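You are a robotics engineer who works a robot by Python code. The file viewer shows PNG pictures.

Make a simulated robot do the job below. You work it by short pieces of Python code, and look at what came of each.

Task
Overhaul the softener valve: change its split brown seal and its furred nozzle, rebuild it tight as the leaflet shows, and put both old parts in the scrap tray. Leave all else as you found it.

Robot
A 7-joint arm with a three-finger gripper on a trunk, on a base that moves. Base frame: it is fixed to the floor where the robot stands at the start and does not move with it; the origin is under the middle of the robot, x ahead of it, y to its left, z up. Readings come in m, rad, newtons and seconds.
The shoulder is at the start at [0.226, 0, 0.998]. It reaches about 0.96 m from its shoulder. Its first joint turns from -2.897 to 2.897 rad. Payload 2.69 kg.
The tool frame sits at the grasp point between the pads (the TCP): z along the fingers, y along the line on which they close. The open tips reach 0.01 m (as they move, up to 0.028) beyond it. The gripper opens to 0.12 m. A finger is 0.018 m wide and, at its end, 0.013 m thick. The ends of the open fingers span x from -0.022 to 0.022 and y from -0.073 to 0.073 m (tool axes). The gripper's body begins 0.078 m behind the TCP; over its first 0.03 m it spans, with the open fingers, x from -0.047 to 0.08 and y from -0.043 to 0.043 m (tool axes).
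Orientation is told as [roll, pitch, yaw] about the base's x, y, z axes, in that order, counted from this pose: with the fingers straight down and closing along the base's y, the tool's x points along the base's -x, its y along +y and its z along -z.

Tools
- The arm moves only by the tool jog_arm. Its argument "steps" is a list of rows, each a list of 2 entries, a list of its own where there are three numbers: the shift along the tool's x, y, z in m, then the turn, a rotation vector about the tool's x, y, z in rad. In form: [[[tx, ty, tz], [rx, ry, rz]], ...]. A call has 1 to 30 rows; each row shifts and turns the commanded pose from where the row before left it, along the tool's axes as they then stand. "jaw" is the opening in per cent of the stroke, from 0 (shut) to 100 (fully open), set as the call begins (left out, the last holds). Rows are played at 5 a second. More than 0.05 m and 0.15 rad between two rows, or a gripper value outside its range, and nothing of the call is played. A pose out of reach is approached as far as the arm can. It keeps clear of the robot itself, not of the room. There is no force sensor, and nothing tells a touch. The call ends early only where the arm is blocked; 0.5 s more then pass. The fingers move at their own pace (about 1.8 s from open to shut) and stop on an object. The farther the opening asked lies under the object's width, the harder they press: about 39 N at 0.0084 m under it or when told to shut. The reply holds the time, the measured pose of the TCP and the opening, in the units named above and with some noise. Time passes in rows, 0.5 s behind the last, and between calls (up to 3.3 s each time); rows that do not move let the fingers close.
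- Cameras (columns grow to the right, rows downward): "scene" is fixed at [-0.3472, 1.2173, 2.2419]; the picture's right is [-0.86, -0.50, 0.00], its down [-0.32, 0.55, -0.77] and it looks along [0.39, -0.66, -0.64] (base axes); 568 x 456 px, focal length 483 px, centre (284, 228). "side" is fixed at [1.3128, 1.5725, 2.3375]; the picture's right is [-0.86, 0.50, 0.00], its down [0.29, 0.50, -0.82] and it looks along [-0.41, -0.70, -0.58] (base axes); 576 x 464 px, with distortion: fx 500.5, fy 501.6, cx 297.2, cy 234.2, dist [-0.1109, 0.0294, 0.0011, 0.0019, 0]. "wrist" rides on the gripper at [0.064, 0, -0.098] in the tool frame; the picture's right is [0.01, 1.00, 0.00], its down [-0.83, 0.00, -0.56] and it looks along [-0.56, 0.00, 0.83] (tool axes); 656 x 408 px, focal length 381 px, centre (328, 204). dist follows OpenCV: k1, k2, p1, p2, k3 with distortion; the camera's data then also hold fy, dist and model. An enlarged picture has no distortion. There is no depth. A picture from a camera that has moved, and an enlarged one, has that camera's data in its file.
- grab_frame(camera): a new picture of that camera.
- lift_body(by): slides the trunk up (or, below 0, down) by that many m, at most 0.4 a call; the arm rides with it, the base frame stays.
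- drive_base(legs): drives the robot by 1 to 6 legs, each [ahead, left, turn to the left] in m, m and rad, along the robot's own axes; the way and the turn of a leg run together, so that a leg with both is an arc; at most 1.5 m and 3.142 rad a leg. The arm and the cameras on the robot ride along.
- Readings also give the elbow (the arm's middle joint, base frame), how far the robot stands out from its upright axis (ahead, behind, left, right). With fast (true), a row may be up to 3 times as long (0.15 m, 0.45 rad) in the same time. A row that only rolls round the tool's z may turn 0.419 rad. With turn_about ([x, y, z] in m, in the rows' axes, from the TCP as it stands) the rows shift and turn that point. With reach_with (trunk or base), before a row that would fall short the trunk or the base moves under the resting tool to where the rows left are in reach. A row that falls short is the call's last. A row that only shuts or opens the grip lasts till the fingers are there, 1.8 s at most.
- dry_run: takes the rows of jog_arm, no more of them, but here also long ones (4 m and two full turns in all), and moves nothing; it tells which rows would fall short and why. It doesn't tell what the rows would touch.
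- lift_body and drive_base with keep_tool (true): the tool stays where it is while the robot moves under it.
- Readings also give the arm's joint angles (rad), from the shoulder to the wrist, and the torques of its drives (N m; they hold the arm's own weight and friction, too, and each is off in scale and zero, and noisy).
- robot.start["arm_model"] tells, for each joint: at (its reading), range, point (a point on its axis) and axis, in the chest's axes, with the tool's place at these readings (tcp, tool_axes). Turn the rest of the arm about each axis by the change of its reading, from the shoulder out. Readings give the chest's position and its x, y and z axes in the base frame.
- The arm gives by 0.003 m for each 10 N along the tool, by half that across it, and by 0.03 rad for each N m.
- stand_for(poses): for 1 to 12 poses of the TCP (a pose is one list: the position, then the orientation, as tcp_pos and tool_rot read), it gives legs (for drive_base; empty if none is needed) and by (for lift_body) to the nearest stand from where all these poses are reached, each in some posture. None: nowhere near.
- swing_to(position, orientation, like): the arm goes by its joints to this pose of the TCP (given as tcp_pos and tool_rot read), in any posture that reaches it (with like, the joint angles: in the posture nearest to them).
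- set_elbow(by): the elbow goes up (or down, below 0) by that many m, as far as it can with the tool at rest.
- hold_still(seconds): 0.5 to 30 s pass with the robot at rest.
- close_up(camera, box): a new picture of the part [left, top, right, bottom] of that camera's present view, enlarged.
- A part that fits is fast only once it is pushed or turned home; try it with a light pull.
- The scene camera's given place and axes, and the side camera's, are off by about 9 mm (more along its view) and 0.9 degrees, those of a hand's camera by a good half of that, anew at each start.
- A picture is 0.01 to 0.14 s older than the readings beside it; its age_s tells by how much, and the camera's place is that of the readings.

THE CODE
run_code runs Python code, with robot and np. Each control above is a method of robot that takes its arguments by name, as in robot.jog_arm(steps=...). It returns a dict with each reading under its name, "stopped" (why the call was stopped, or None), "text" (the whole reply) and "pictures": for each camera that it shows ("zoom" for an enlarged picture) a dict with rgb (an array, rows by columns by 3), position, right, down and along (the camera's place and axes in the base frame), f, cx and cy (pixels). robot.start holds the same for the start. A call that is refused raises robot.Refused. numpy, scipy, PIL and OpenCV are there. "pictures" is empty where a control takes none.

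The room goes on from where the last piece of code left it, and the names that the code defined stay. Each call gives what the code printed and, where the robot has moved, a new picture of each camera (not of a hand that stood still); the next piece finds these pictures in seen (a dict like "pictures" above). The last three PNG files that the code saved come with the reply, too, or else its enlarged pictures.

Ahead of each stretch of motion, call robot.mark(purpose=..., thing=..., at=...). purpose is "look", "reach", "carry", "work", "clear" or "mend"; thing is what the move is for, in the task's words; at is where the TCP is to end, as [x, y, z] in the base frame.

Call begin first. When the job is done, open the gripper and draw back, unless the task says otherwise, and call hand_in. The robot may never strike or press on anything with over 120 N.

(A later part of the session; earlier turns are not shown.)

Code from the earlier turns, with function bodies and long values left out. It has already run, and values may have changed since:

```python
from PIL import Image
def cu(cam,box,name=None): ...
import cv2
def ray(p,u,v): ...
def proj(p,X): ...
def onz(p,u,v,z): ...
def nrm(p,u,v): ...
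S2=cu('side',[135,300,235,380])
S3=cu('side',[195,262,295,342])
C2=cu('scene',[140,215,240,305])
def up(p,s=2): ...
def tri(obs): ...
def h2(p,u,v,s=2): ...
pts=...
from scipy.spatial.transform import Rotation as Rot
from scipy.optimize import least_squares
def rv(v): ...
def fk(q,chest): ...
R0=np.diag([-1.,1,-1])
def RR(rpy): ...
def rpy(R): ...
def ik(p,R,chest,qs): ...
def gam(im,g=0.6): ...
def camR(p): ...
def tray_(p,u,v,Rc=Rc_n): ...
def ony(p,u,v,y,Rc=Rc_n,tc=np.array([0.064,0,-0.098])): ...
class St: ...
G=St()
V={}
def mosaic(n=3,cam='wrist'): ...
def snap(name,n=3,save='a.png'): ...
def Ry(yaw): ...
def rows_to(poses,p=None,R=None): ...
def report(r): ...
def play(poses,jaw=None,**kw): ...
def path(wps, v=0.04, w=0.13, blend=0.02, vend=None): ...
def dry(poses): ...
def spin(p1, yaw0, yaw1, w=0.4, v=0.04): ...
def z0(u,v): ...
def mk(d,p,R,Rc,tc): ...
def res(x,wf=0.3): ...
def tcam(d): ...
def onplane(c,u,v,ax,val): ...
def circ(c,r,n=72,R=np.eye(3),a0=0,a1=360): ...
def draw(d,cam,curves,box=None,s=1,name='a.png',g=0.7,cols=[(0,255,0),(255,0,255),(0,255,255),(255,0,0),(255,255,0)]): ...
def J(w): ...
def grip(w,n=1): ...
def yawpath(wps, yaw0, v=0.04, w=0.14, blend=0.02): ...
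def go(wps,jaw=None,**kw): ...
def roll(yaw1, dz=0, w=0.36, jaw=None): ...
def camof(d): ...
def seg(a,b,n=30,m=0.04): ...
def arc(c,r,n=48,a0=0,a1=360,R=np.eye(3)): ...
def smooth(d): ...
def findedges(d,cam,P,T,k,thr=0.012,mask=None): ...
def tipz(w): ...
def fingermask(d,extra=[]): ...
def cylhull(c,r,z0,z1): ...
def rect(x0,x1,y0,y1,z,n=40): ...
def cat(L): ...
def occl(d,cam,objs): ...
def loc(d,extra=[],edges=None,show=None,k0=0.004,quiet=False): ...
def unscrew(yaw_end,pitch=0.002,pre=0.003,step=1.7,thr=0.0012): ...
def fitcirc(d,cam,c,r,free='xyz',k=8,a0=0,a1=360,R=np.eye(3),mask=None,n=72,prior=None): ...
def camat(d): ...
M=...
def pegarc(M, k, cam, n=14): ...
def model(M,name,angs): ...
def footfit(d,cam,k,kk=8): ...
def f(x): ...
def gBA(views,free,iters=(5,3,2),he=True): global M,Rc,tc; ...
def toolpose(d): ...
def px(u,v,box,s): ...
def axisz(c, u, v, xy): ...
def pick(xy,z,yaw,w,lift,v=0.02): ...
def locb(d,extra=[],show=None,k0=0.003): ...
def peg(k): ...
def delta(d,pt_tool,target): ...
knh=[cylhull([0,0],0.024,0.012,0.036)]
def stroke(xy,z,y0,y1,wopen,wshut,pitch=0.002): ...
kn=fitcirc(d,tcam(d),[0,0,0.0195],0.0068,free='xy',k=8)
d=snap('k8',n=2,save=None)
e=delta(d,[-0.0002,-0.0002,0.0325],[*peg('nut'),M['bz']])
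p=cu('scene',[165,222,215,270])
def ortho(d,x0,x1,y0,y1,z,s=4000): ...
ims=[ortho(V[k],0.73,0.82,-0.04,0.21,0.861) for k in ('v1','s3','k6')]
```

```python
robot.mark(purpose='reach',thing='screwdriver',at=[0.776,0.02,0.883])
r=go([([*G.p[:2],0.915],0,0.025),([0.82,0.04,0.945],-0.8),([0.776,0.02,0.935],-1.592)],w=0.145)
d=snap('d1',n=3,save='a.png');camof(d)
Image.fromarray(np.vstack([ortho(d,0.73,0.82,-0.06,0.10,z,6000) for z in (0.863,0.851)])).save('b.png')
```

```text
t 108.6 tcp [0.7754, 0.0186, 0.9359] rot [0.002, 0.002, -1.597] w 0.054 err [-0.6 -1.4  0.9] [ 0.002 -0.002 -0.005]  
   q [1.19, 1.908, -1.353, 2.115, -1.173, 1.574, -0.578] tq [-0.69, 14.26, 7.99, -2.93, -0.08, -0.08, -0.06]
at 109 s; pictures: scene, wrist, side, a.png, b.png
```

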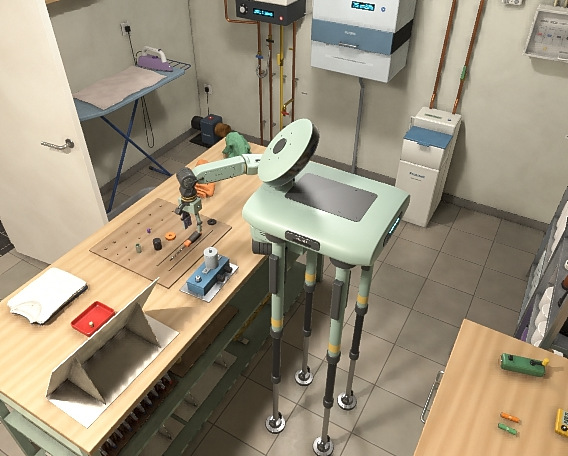

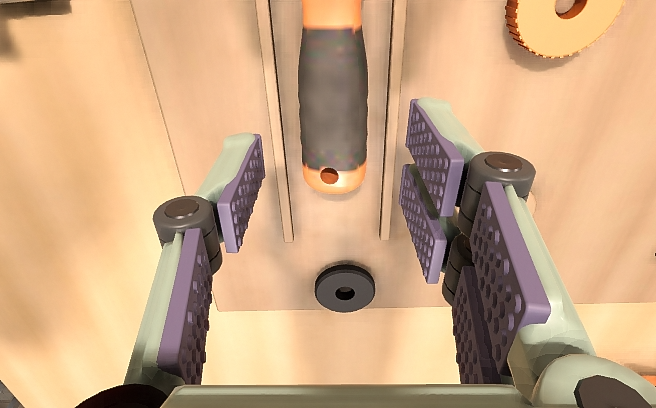

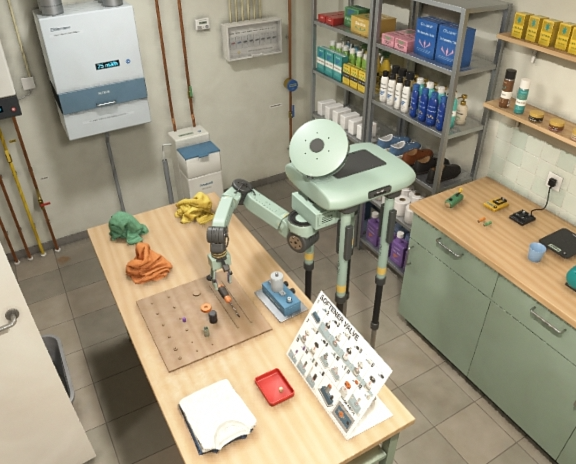

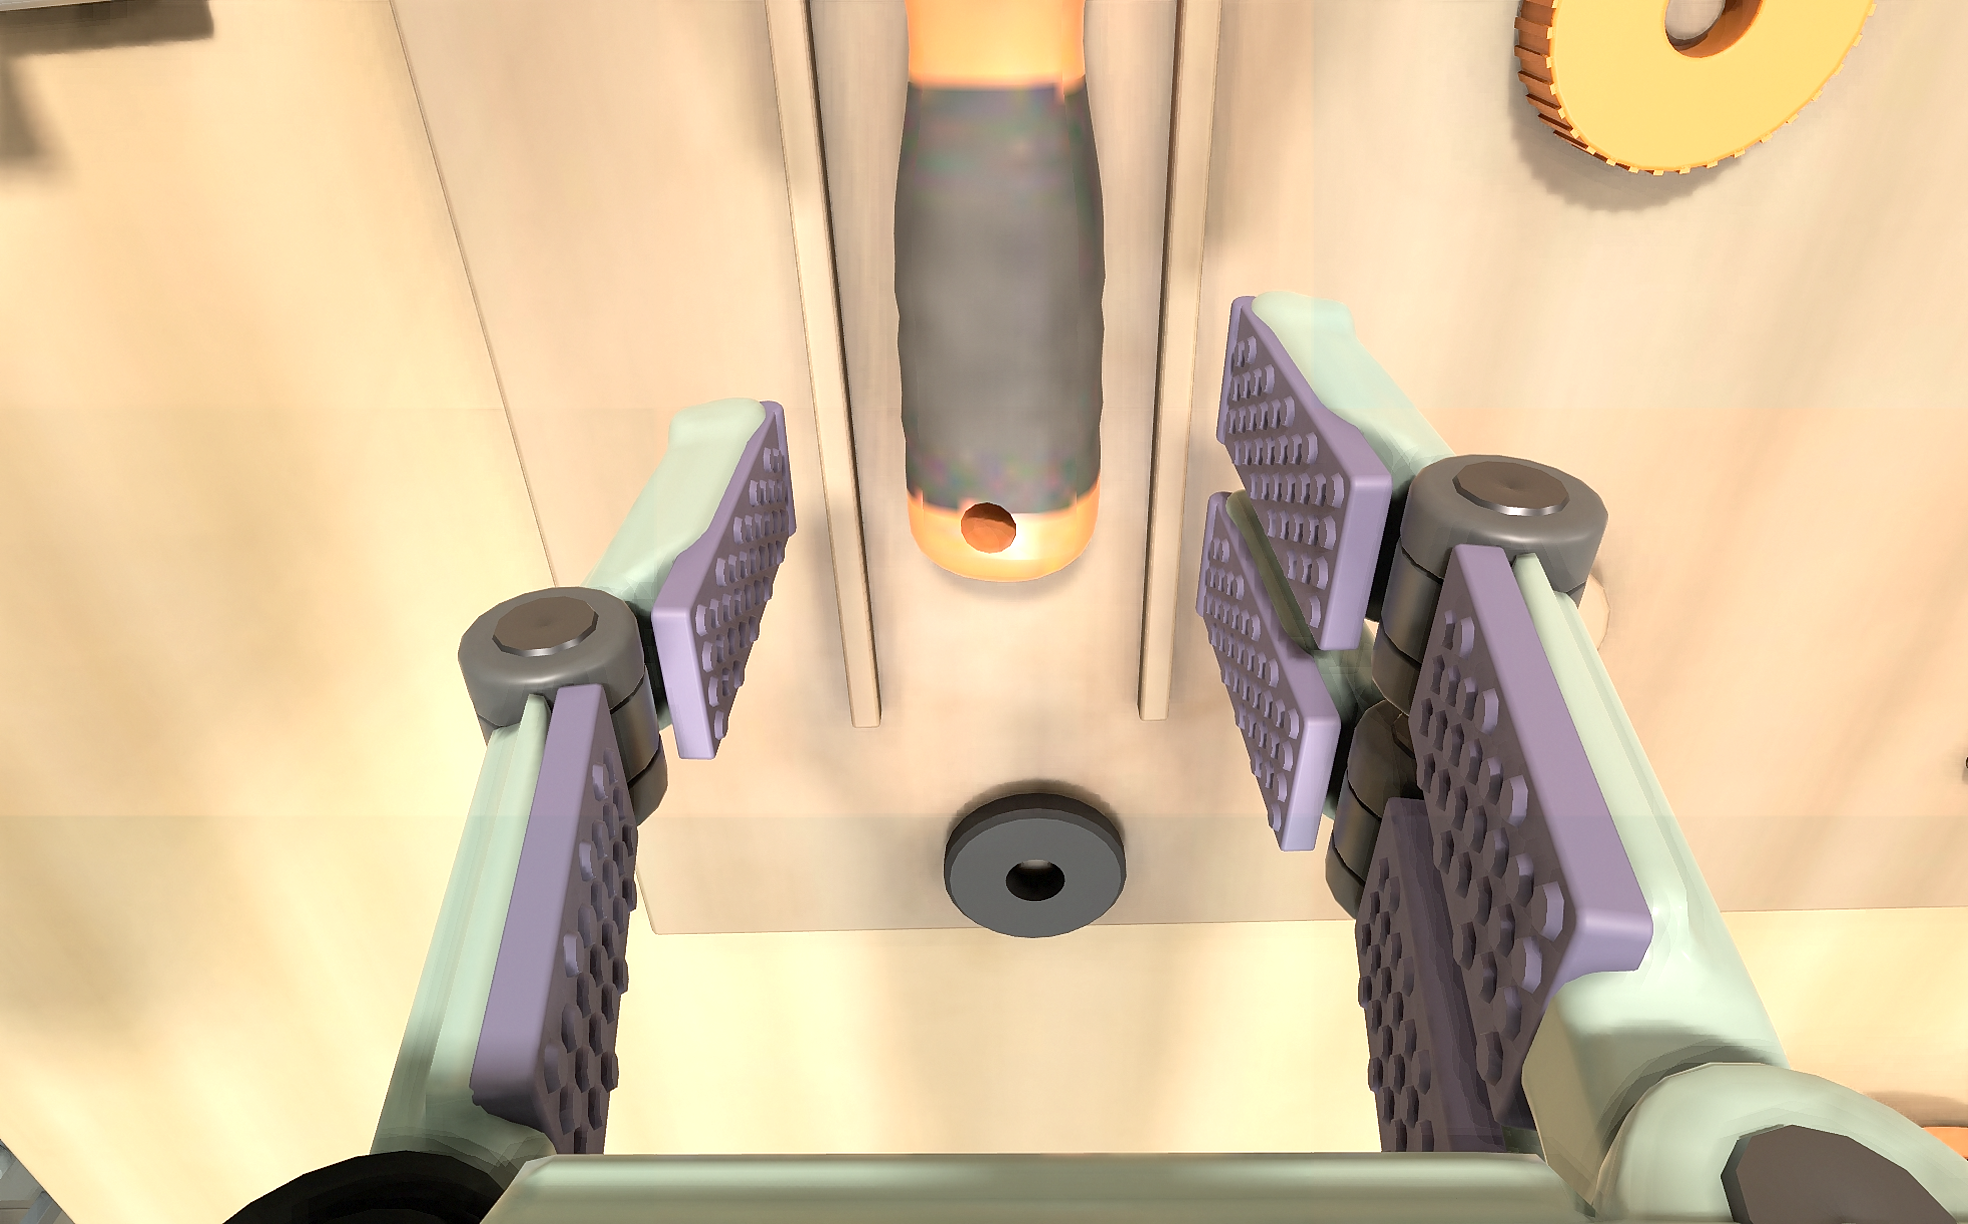

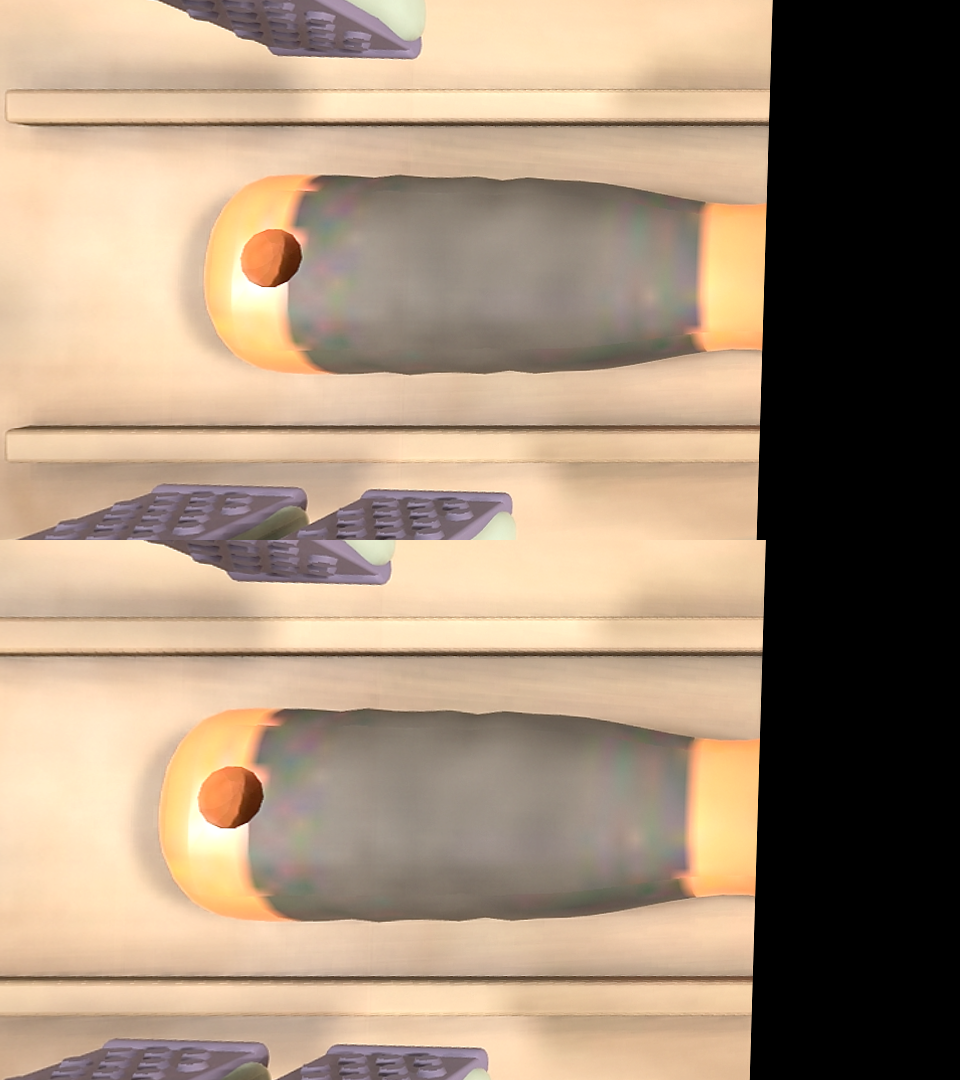

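```python
print(d['tp'][0]-G.p)
r=go([([0.7762,0.017,0.8835],-1.582,0.015)],jaw=0.046)
d=snap('d2',n=2,save=None);camof(d);print(d['tp'][0])
r=grip(0.02)
d=snap('d3',n=2,save=None);camof(d);print(d['tp'][0])
Image.fromarray(np.hstack([draw(V[k],V[k]['cam'],[],[400,0,950,600],1.2,name=None) for k in('d2','d3')])).save('a.png')
p=cu('scene',[165,212,225,270],'b.png')
```

```text
[-0.0008 -0.0016  0.0002]
t 110.0 tcp [0.7768, 0.017, 0.8842] rot [0.002, 0.001, -1.589] w 0.046 err [0.6 0.  0.7] [ 0.001 -0.002 -0.007]  
   q [1.182, 1.852, -1.459, 2.159, -1.278, 1.506, -0.565] tq [-0.83, 14.22, 7.67, -1.69, -0.24, -0.26, -0.07]
[0.7767 0.0169 0.884 ]
t 111.0 tcp [0.7771, 0.0155, 0.8853] rot [0.002, 0.001, -1.589] w 0.0335 err [ 0.9 -1.5  1.8] [ 0.001 -0.002 -0.007]  
   q [1.183, 1.852, -1.459, 2.157, -1.279, 1.506, -0.567] tq [-0.48, 14.7, 7.25, -1.11, 0.12, -0.17, -0.03]
[0.7772 0.0153 0.8848]
at 111 s; pictures: scene, wrist, side, a.png, b.png
```

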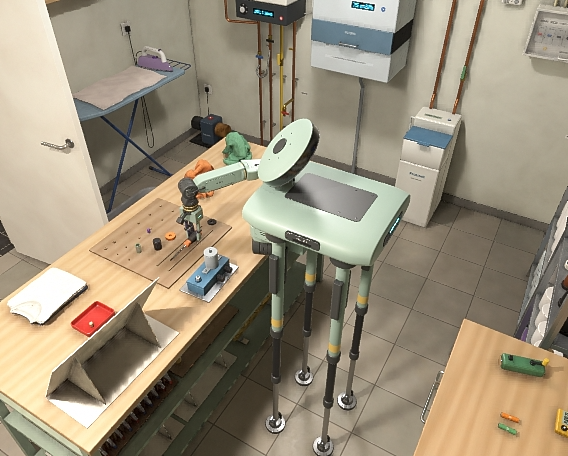

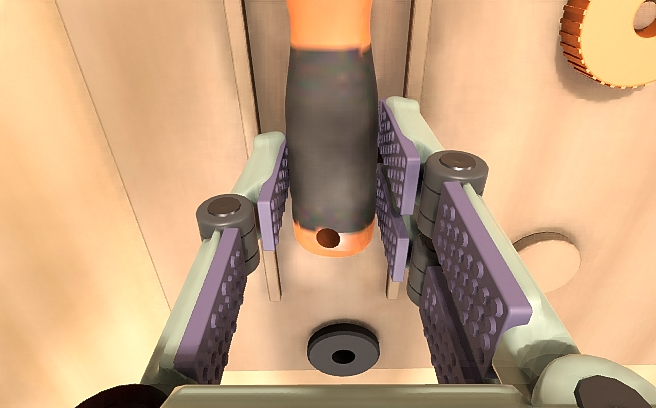

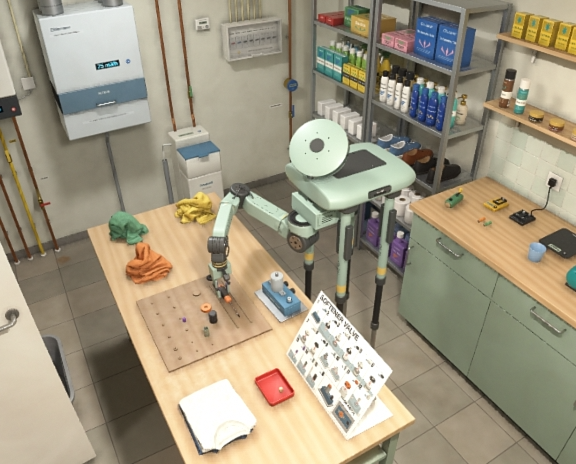

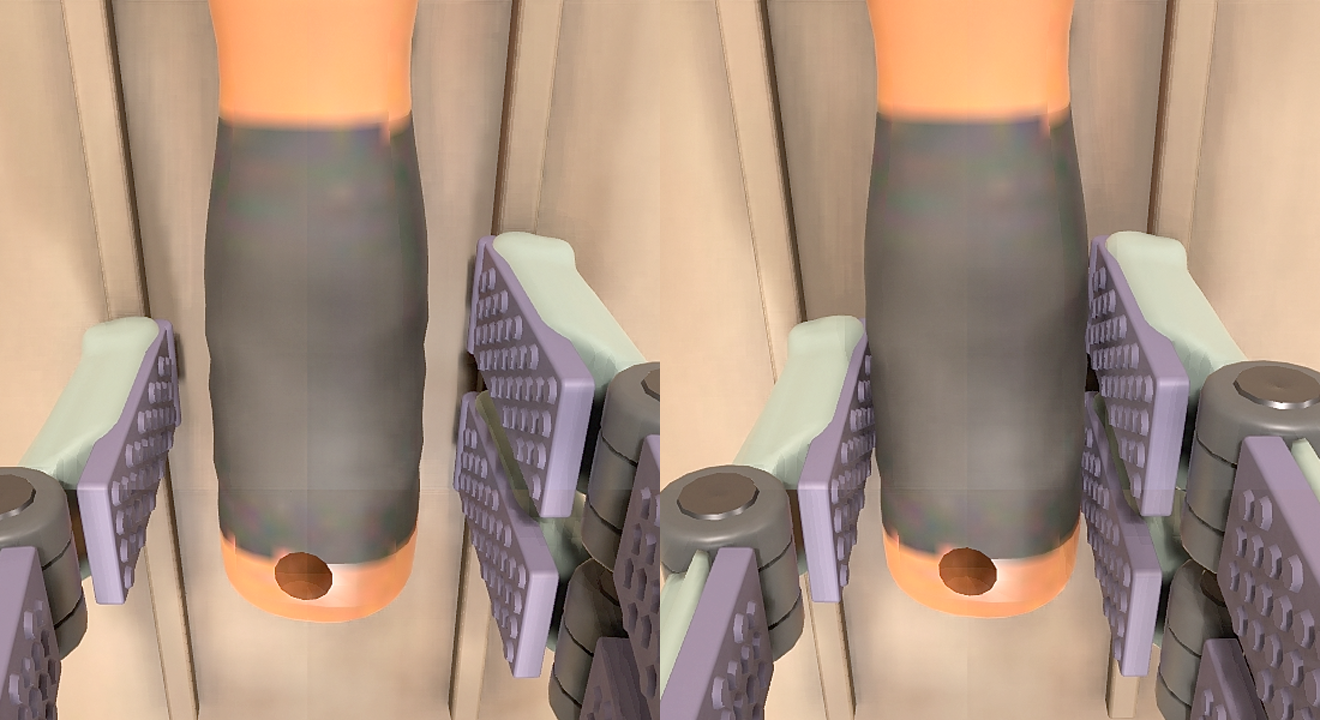

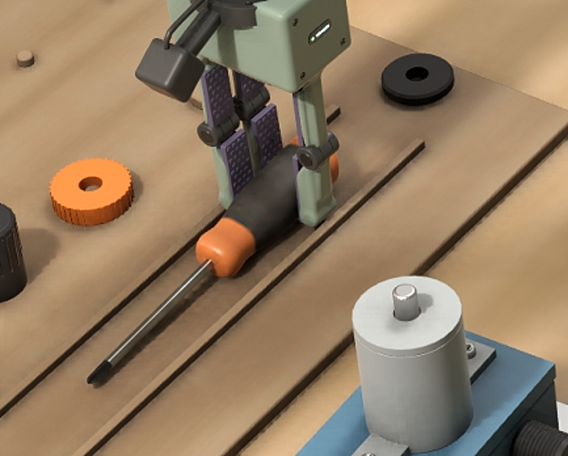

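```python
def Rtilt(beta,yaw=0): return Rot.from_euler('z',yaw).as_matrix()@rv([0,-beta,0])@R0
CEN=np.array([0,0,0.022]);TIP0=np.array([0.169,0.0,0.035]);L0=np.linalg.norm(TIP0-CEN);phi0=np.arctan2(TIP0[0],TIP0[2]-CEN[2]);print(L0,np.degrees(phi0))
corner=np.array([0.7507,0.03,0.847])
def pivpose(tip,phi,beta,L,cen=CEN):
    R=Rtilt(beta);t=cen+L*np.array([np.sin(phi),0,np.cos(phi)]);return np.array(tip)-R@t,R
b0=np.radians(45)
pA=pivpose(corner+[0.012,0,0.014],phi0,b0,L0);print(pA[0])
ps_=path([(G.p+[0,0,0.06],G.R),((G.p+[0,0,0.085]+pA[0])/2+[0,0,0.01],Rtilt(b0*0.4,-0.75)),pA],v=0.035)
tips=np.array([p+R@TIP0 for p,R in ps_]);print(tips[::2])
full=[ps_[3],ps_[len(ps_)//2],pA]+[pivpose(corner,phi0*(1-s),b0*(1-s),L0-0.005*s) for s in np.linspace(0,1,8)]
dry(full)
robot.mark(purpose='carry',thing='screwdriver: tip to the rail, to swing it in line with the fingers',at=pA[0].tolist())
r=play(ps_)
A1=cu('side',[195,275,255,325],'a.png');A2=cu('scene',[150,215,210,265],'b.png')
```

```text
0.16949926253526887 85.60129464500447
[0.8575 0.03   1.0052]
[[0.7781 0.186  0.8686]
 [0.7675 0.1849 0.9088]
 [0.7431 0.1755 0.9091]
 [0.7228 0.1569 0.9095]
 [0.7087 0.1305 0.9107]
 [0.7109 0.1036 0.8975]
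 [0.7231 0.0758 0.882 ]
 [0.7437 0.0482 0.8686]
 [0.7627 0.03   0.861 ]]
every row is in reach
t 114.9 tcp [0.857, 0.0302, 1.004] rot [0.005, -0.786, -0.005] w 0.0335 err [-0.5  0.2 -1.2] [ 0.004 -0.001 -0.001]  
   q [1.29, 1.813, -1.194, 2.367, -1.855, 1.332, -1.932] tq [-1.35, 14.28, 8.11, -3.15, -1.42, -0.55, 0.02]
at 115 s; pictures: scene, wrist, side, a.png, b.png
```

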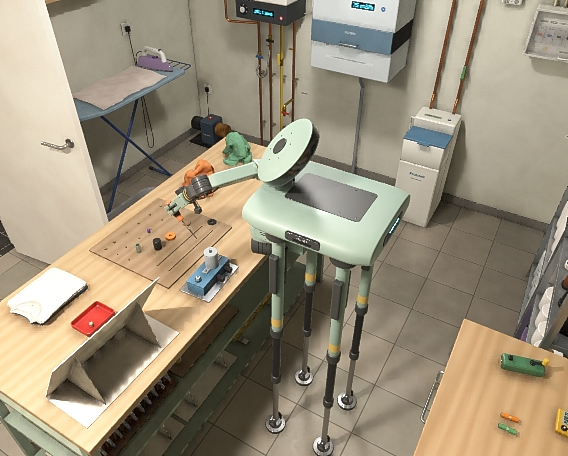

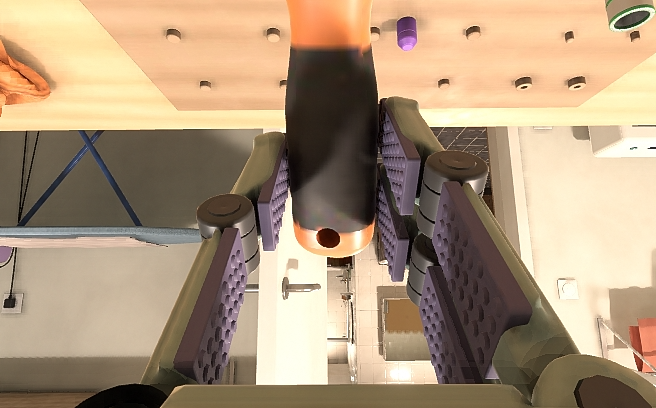

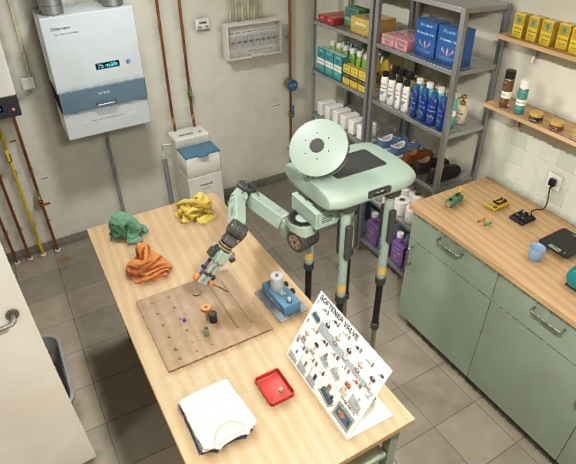

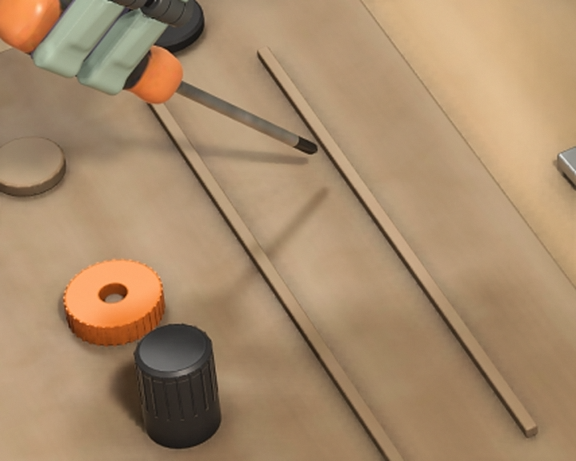

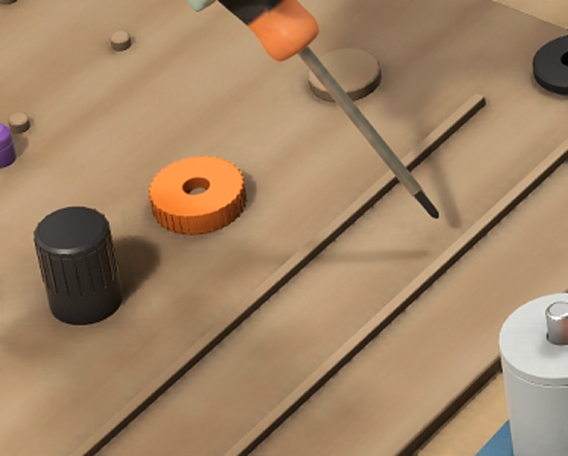

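```python
W3=dict(rod=(0.5793,0.1502,0.982),cap=(0.5794,0.2453,0.9425),screwL=(0.5794,0.1953,0.9065),bodyc=(0.6193,0.2703,0.8966),pegcap=(0.877,0.143,0.852),pegnut=(0.8768,0.063,0.852),pegscr=(0.9319,0.2031,0.852))
os_=[(S3,pts[k][0],W3[k]) for k in W3]+[(S2,uv,(*peg(k),0.852)) for k,uv in dict(p2=(272,153),p3=(335,280),p4=(403,413),q1=(466,81),q2=(534,204),q3=(605,333),pin3=(666,473),pin2=(718,568),pin1=(895,495)).items()]
oc_=[(C2,pts[k][1],W3[k]) for k in W3]+[(C2,uv,(*peg(k),0.852)) for k,uv in dict(q3=(53,229),q2=(172,133),q1=(285,42),p3=(45,79)).items()]
FX={}
def fixc(p,e=None):
    if e is None: e=FX['side' if p['position'][0]>1 else 'scene']
    Mx=rv(e[3:])@camR(p);return dict(position=p['position']+e[:3],right=Mx[:,0],down=Mx[:,1],along=Mx[:,2],f=p['f'],cx=p['cx'],cy=p['cy'])
for nm,ob in (('side',os_),('scene',oc_)):
    s=least_squares(lambda e:np.r_[np.concatenate([(proj(fixc(p,e),X)-(np.array(uv)+.5)/2)/0.6 for p,uv,X in ob]),e[:3]/0.012,e[3:]/0.016],np.zeros(6),loss='soft_l1',x_scale=0.01);FX[nm]=s.x;print(nm,s.x,(s.fun[:-6]*0.6).round(1))
def trif(a,uva,b,uvb,s=1): return tri([(fixc(a),(uva[0]+.5)/s,(uva[1]+.5)/s),(fixc(b),(uvb[0]+.5)/s,(uvb[1]+.5)/s)])
print('tip now',trif(A1,(317,151),A2,(438,217)),'collar',trif(A1,(179,87),A2,(302,50)))
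print('tip was',trif(S3,(514,634),C2,(367,461),2),'rail end',trif(S3,(653,684),C2,(350,563),2))
Rm=RR(G.last['tool_rot']);print('model',np.array(G.last['tcp_pos'])+Rm@TIP0)
```

```text
side [ 0.004   0.0074 -0.0105  0.0009 -0.0037 -0.0025] [ 0.3  0.8 -0.4 -1.9 -0.3 -0.   0.2 -0.4 -0.   0.5  0.1  0.1  0.   0.1  0.5 -0.3  0.3 -0.5 -0.6 -0.3 -0.   0.1 -0.4 -0.3 -0.5 -0.2  0.3  0.4  0.2  0.5  0.1
  0.3]
scene [-0.0085 -0.0044 -0.0008 -0.0029  0.0023 -0.005 ] [ 0.6  0.4 -0.3 -0.2  0.  -0.2 -0.3 -0.3  0.5  0.5  0.1  0.3  0.1  0.9  0.  -0.5 -0.1 -0.3 -0.2 -0.3 -0.1 -0. ]
tip now (array([0.7583, 0.0277, 0.8639]), array([0.0001, 0.0001])) collar (array([0.8239, 0.0335, 0.9406]), array([0.0021, 0.0021]))
tip was (array([0.7783, 0.1837, 0.852 ]), array([0.0006, 0.0006])) rail end (array([0.7461, 0.2321, 0.8516]), array([0., 0.]))
model [0.7623 0.0308 0.8597]
at 115 s; pictures: none, as the robot has not moved
```

```python
TIP0=Rm.T@(np.array([0.7583,0.0277,0.8639])-np.array(G.last['tcp_pos']));print(TIP0);TIP0[1]=0
L0=np.linalg.norm(TIP0-CEN);phi0=np.arctan2(TIP0[0],TIP0[2]-CEN[2]);print(L0,np.degrees(phi0))
corner=np.array([0.7502,0.03,0.8475])
robot.mark(purpose='work',thing='screwdriver: swing it in line with the fingers',at=[0.75,0.03,1.03])
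r=play(path([pivpose(corner,phi0,b0,L0)],v=0.008))
r=grip(0.0315)
def swing(s0,s1,n): 
    return [pivpose(corner,phi0*(1-s),b0*(1-s),L0-0.006*s) for s in np.linspace(s0,s1,n+1)[1:]]
r=play(swing(0,0.33,6))
A1=cu('side',[190,255,260,315],'a.png');A2=cu('scene',[150,190,220,250],'b.png')
```

```text
[ 0.1689 -0.0031  0.0292]
0.16901700386962415 87.56970819516923
t 115.9 tcp [0.8489, 0.0312, 0.9894] rot [0.002, -0.785, -0.004] w 0.0335 err [-0.1  1.2  1.9] [ 0.001  0.    -0.003]  
   q [1.3, 1.801, -1.223, 2.409, -1.892, 1.326, -1.901] tq [-1.01, 13.15, 6.07, -1.2, -0.21, -0.15, 0.0]
t 116.5 tcp [0.8491, 0.031, 0.9889] rot [0.0, -0.79, 0.0] w 0.0335 err [0.1 1.  1.4] [ 0.    -0.005 -0.   ]  
   q [1.304, 1.799, -1.225, 2.412, -1.899, 1.323, -1.901] tq [-0.55, 12.48, 5.69, -0.9, 0.12, -0.17, -0.01]
t 118.3 tcp [0.8187, 0.0308, 1.0133] rot [0.004, -0.528, -0.004] w 0.0312 err [-0.2  0.8  0. ] [ 0.003 -0.002 -0.002]  
   q [1.276, 1.871, -1.107, 2.276, -1.51, 1.464, -2.033] tq [-0.52, 13.47, 7.44, -3.61, -0.97, -0.56, -0.01]
at 118 s; pictures: scene, wrist, side, a.png, b.png
```

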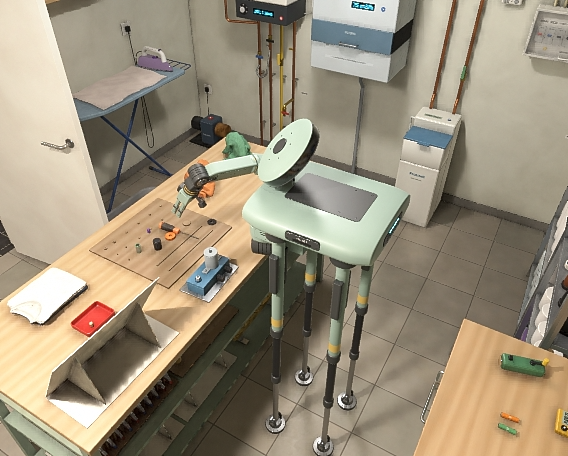

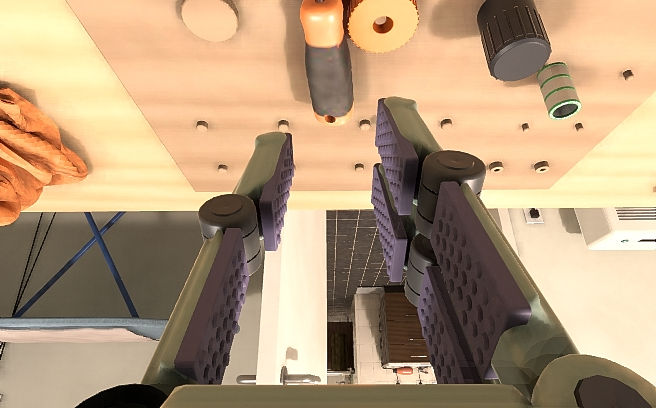

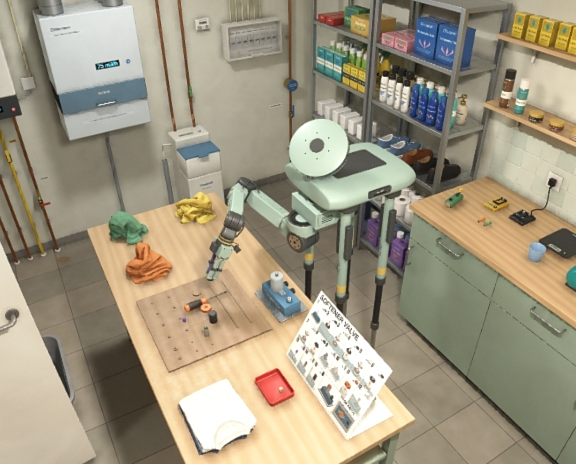

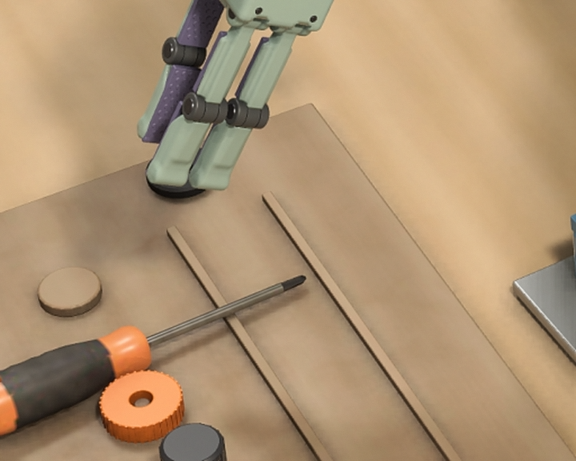

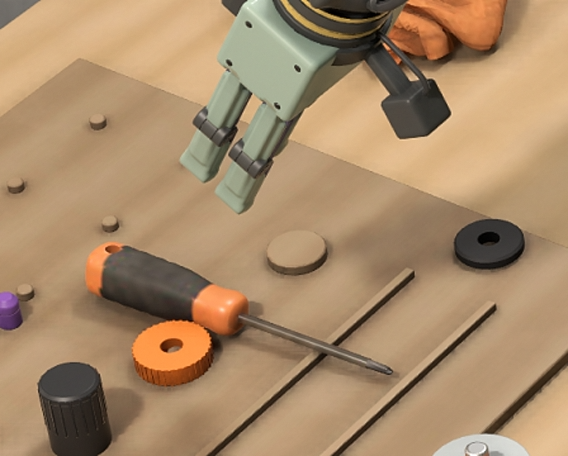

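```python
A1=cu('side',[165,275,245,339]);A2=cu('scene',[135,205,205,261])
Image.fromarray(up(A1)).save('a.png');Image.fromarray(up(A2)).save('b.png')
d=snap('d4',n=3,save=None);camof(d)
draw(d,d['cam'],[circ([*peg('nut'),0.859],0.022),circ([*peg('cap'),0.892],0.0147),circ([*peg('scr'),0.8846],0.0104)],[500,0,1968,600],1,name='c.png');
```

```text
at 118 s; pictures: a.png, b.png, c.png
```

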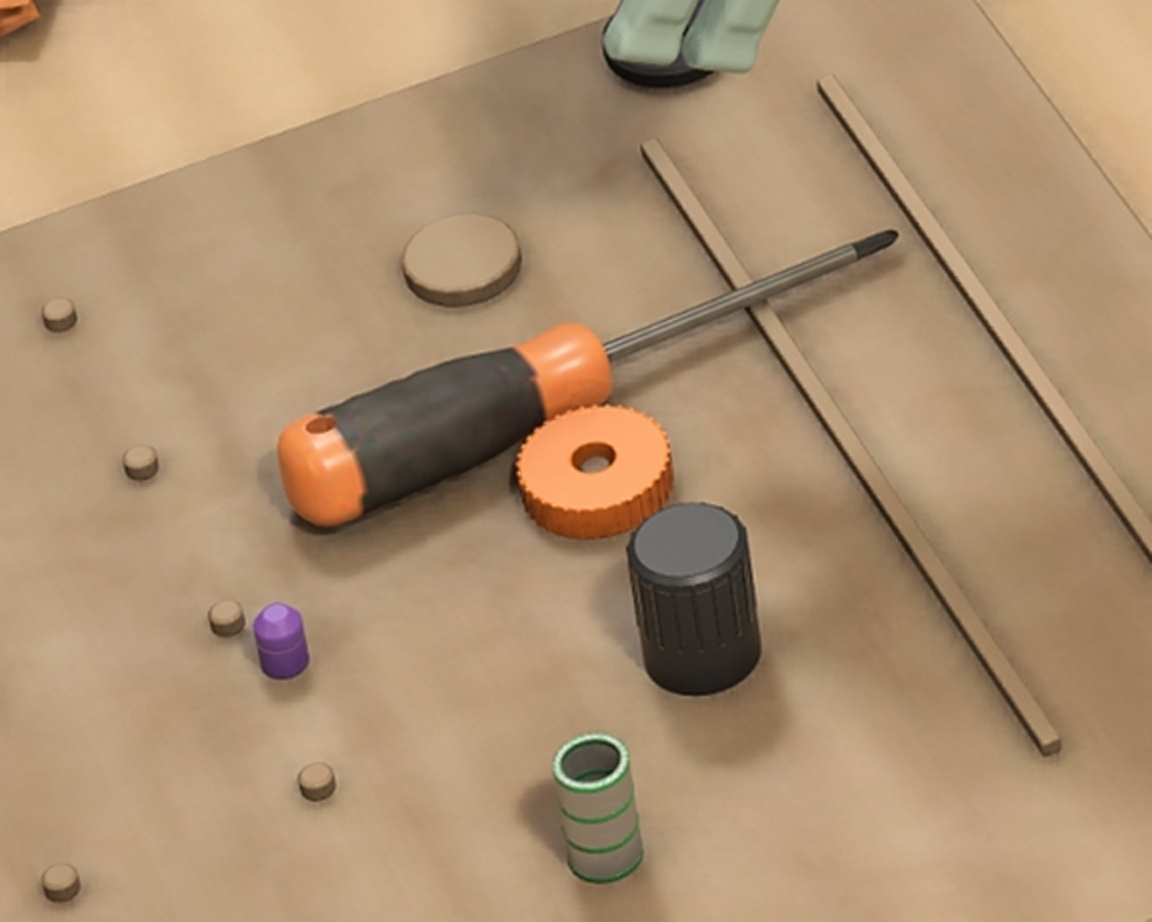

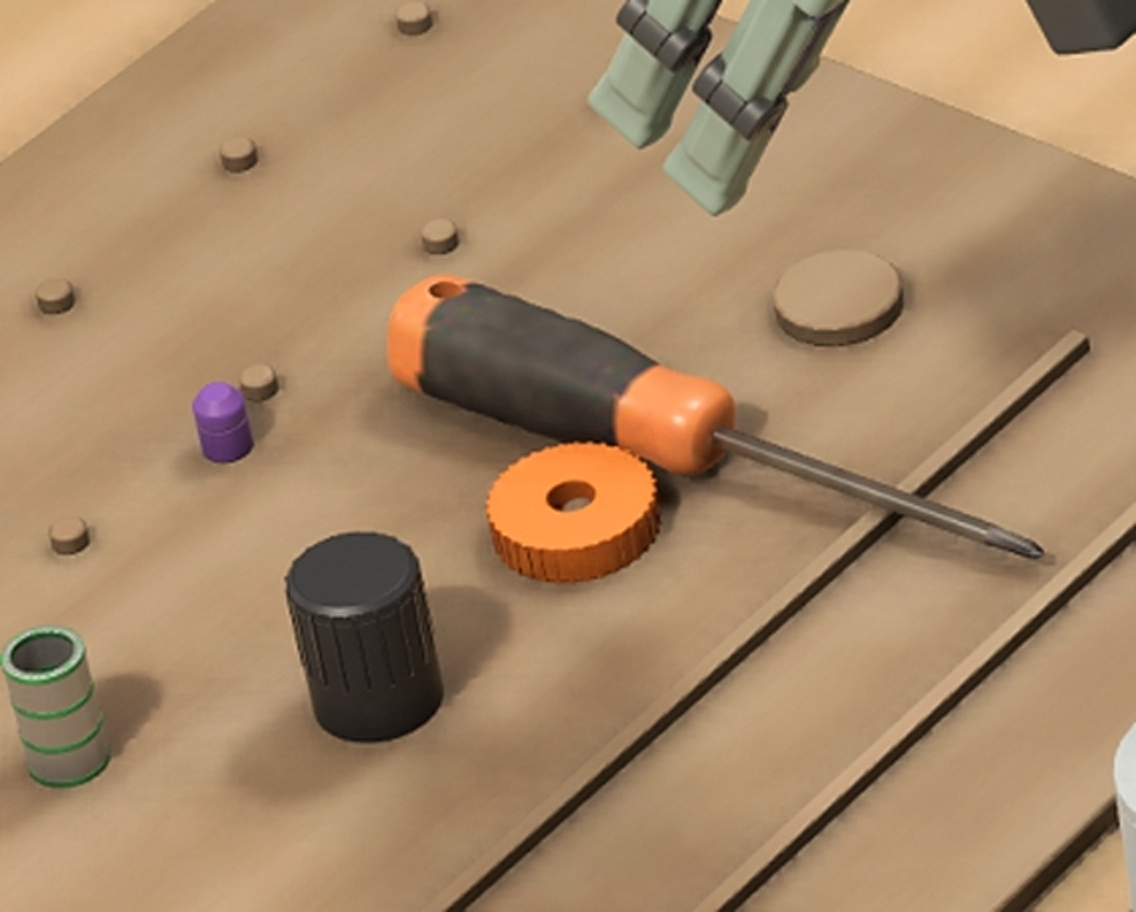

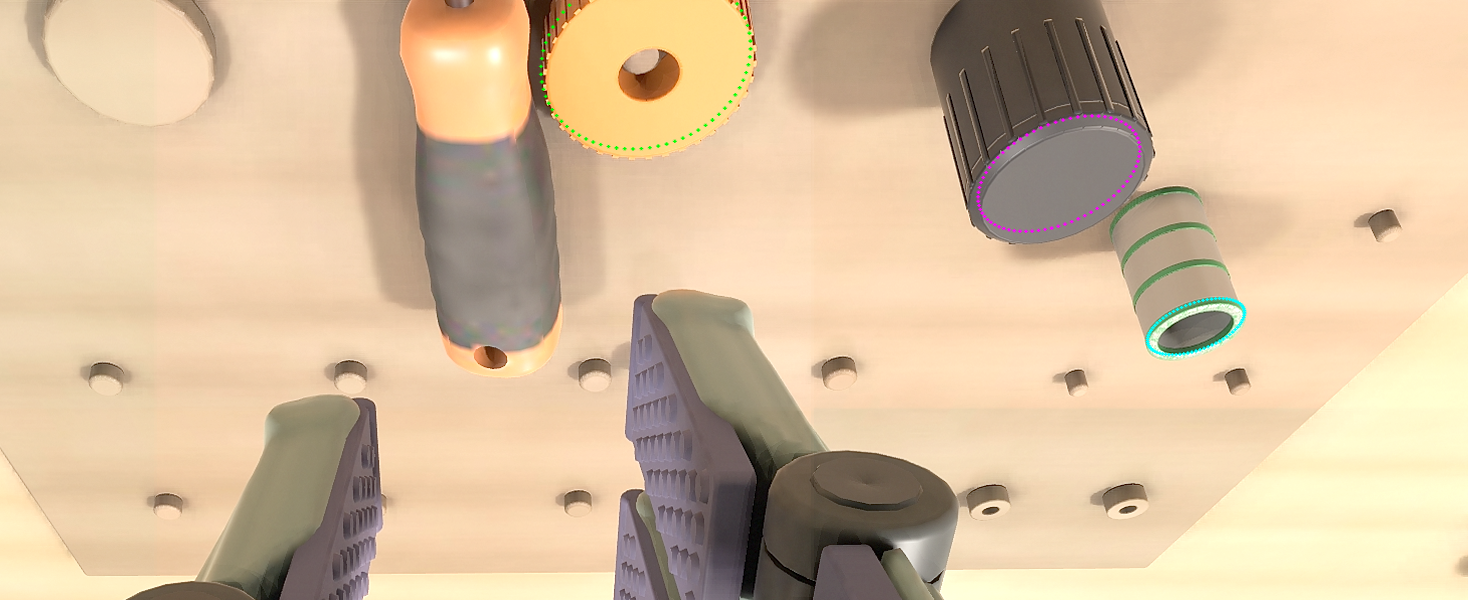

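```python
tipw,_=trif(A1,(897,235),A2,(1043,553),2);colw,_=trif(A1,(603,353),A2,(715,436),2);holw,_=trif(A1,(320,425),A2,(446,290),2);print(tipw,colw,holw)
ax=(colw-tipw)/np.linalg.norm(colw-tipw);print(ax,np.linalg.norm(colw-tipw),tipw+ax*0.2)
gc=tipw+ax*0.160;yw=-np.pi+np.arctan2(ax[1],ax[0]);print(gc,yw)
robot.mark(purpose='mend',thing='screwdriver: pick it up again, deeper in the fingers',at=[gc[0],gc[1],0.877])
p0=G.p.copy();n=23;ss=np.cumsum(np.r_[.6,np.ones(n-2),.4]);ss/=ss[-1];p1=np.array([gc[0],gc[1],0.93]);bb=b0*0.67
ps_=[(p0+(p1-p0)*s,Rtilt(0,yw*s)) for s in ss]
ps_=[(p,rv([0,-bb*(1-s),0])@R) for (p,R),s in zip(ps_,ss)]
print(max(np.linalg.norm(r_[1]) for r_ in rows_to(ps_)))
r=play(ps_,jaw=J(0.05));G.yaw=yw
d=snap('d5',n=3,save=None);G.bocc.append(cylhull([0.9,0.03],0.07,0.846,0.88));camof(d)
def orthox(d,x0,x1,y0,y1,z,s=4000): return np.ascontiguousarray(ortho(d,x0,x1,y0,y1,z,s).transpose(1,0,2)[::-1])
Image.fromarray(orthox(d,0.74,0.98,-0.02,0.09,0.862,5000)).save('a.png')
```

```text
[0.7573 0.0142 0.8533] [0.8584 0.0266 0.8612] [0.9474 0.0301 0.8781]
[0.9896 0.121  0.0772] 0.10223171651538754 [0.9552 0.0384 0.8687]
[0.9156 0.0336 0.8657] -3.0199091999694434
0.13933372093966004
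t 123.4 tcp [0.9164, 0.0341, 0.9289] rot [0.002, -0.003, -3.024] w 0.0501 err [ 0.8  0.5 -1.1] [-0.002  0.003 -0.004]  
   q [0.859, 1.927, -1.564, 1.618, -1.215, 1.566, 0.642] tq [0.35, 18.75, 9.08, -2.04, -0.06, -0.21, -0.09]
at 123 s; pictures: scene, wrist, side, a.png
```

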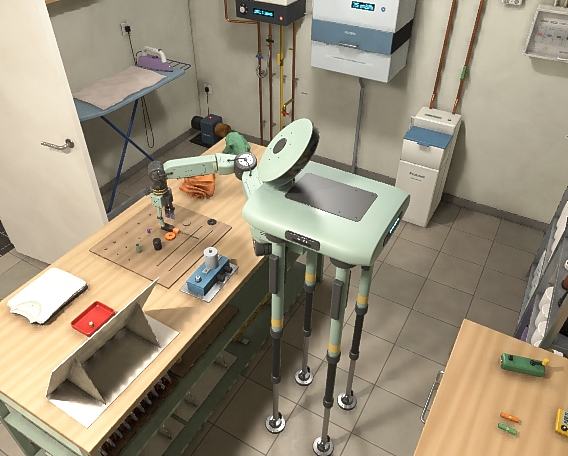

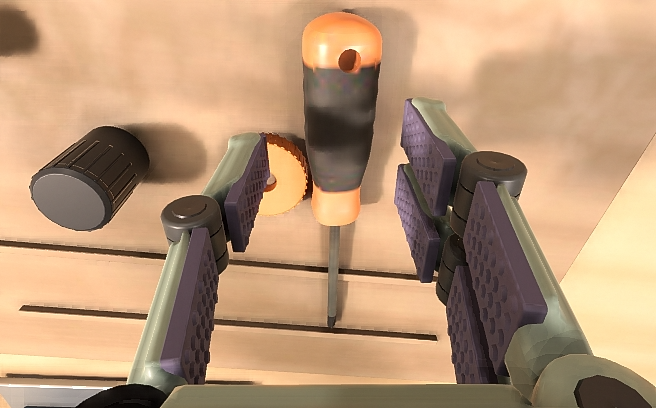

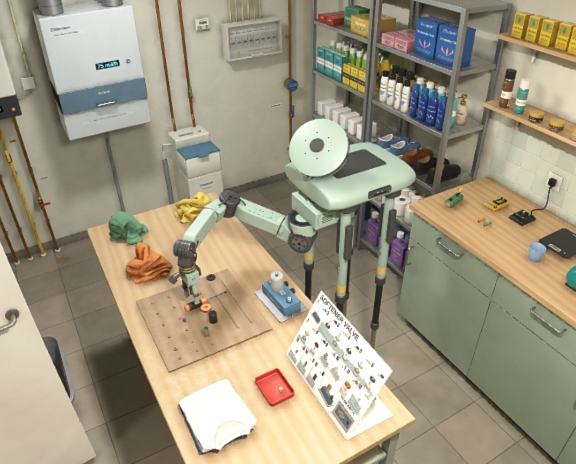

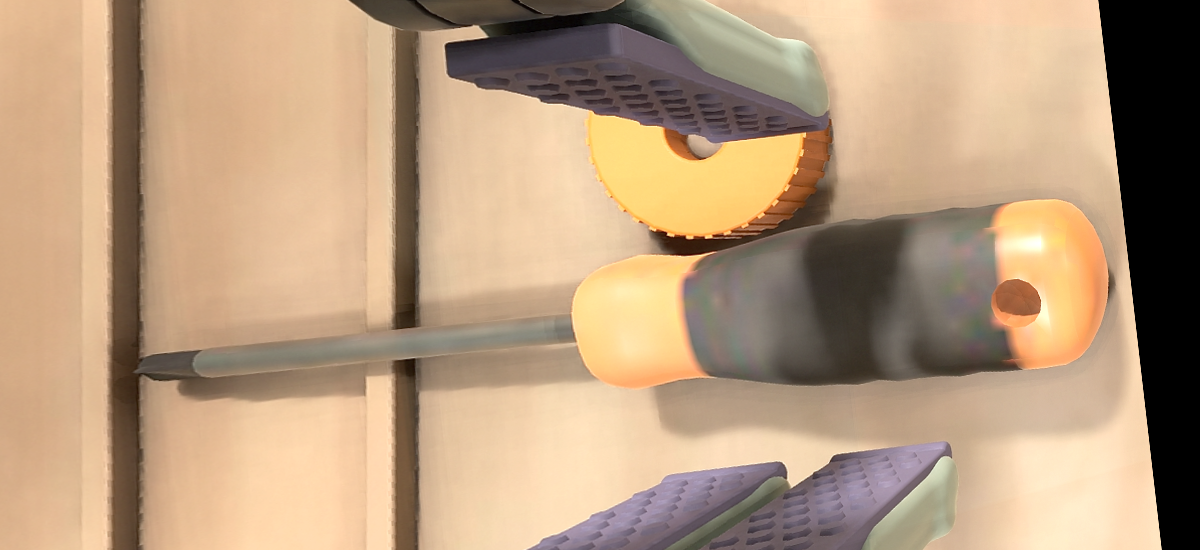

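```python
print(d['tp'][0]-G.p)
r=go([([0.9195,0.0303,0.895],-3.045,0.02),([0.9195,0.0303,0.8757],-3.045,0.01)])
r=grip(0.0295)
d=snap('d6',n=3,save=None);camof(d);print(d['tp'][0])
draw(d,d['cam'],[],[600,0,1400,1224],0.9,name='a.png');A2=cu('scene',[135,205,205,261],'b.png');A1=cu('side',[165,275,245,339],'c.png')
```

```text
[ 0.001   0.     -0.0013]
t 124.6 tcp [0.9195, 0.0298, 0.8777] rot [0.0, -0.002, -3.044] w 0.0501 err [ 0.  -0.5  2. ] [-0.     0.002  0.001]  
   q [0.857, 1.854, -1.623, 1.644, -1.292, 1.501, 0.675] tq [0.3, 16.62, 5.75, -1.58, -0.62, -0.37, -0.09]
t 125.7 tcp [0.921, 0.0292, 0.8785] rot [-0.001, 0.003, -3.041] w 0.0332 err [ 1.5 -1.1  2.8] [ 0.001 -0.003  0.004]  
   q [0.859, 1.854, -1.621, 1.646, -1.292, 1.501, 0.675] tq [-0.04, 16.52, 5.92, -0.42, -0.2, -0.45, 0.02]
[0.9209 0.0296 0.8782]
at 126 s; pictures: scene, wrist, side, a.png, b.png, c.png
```

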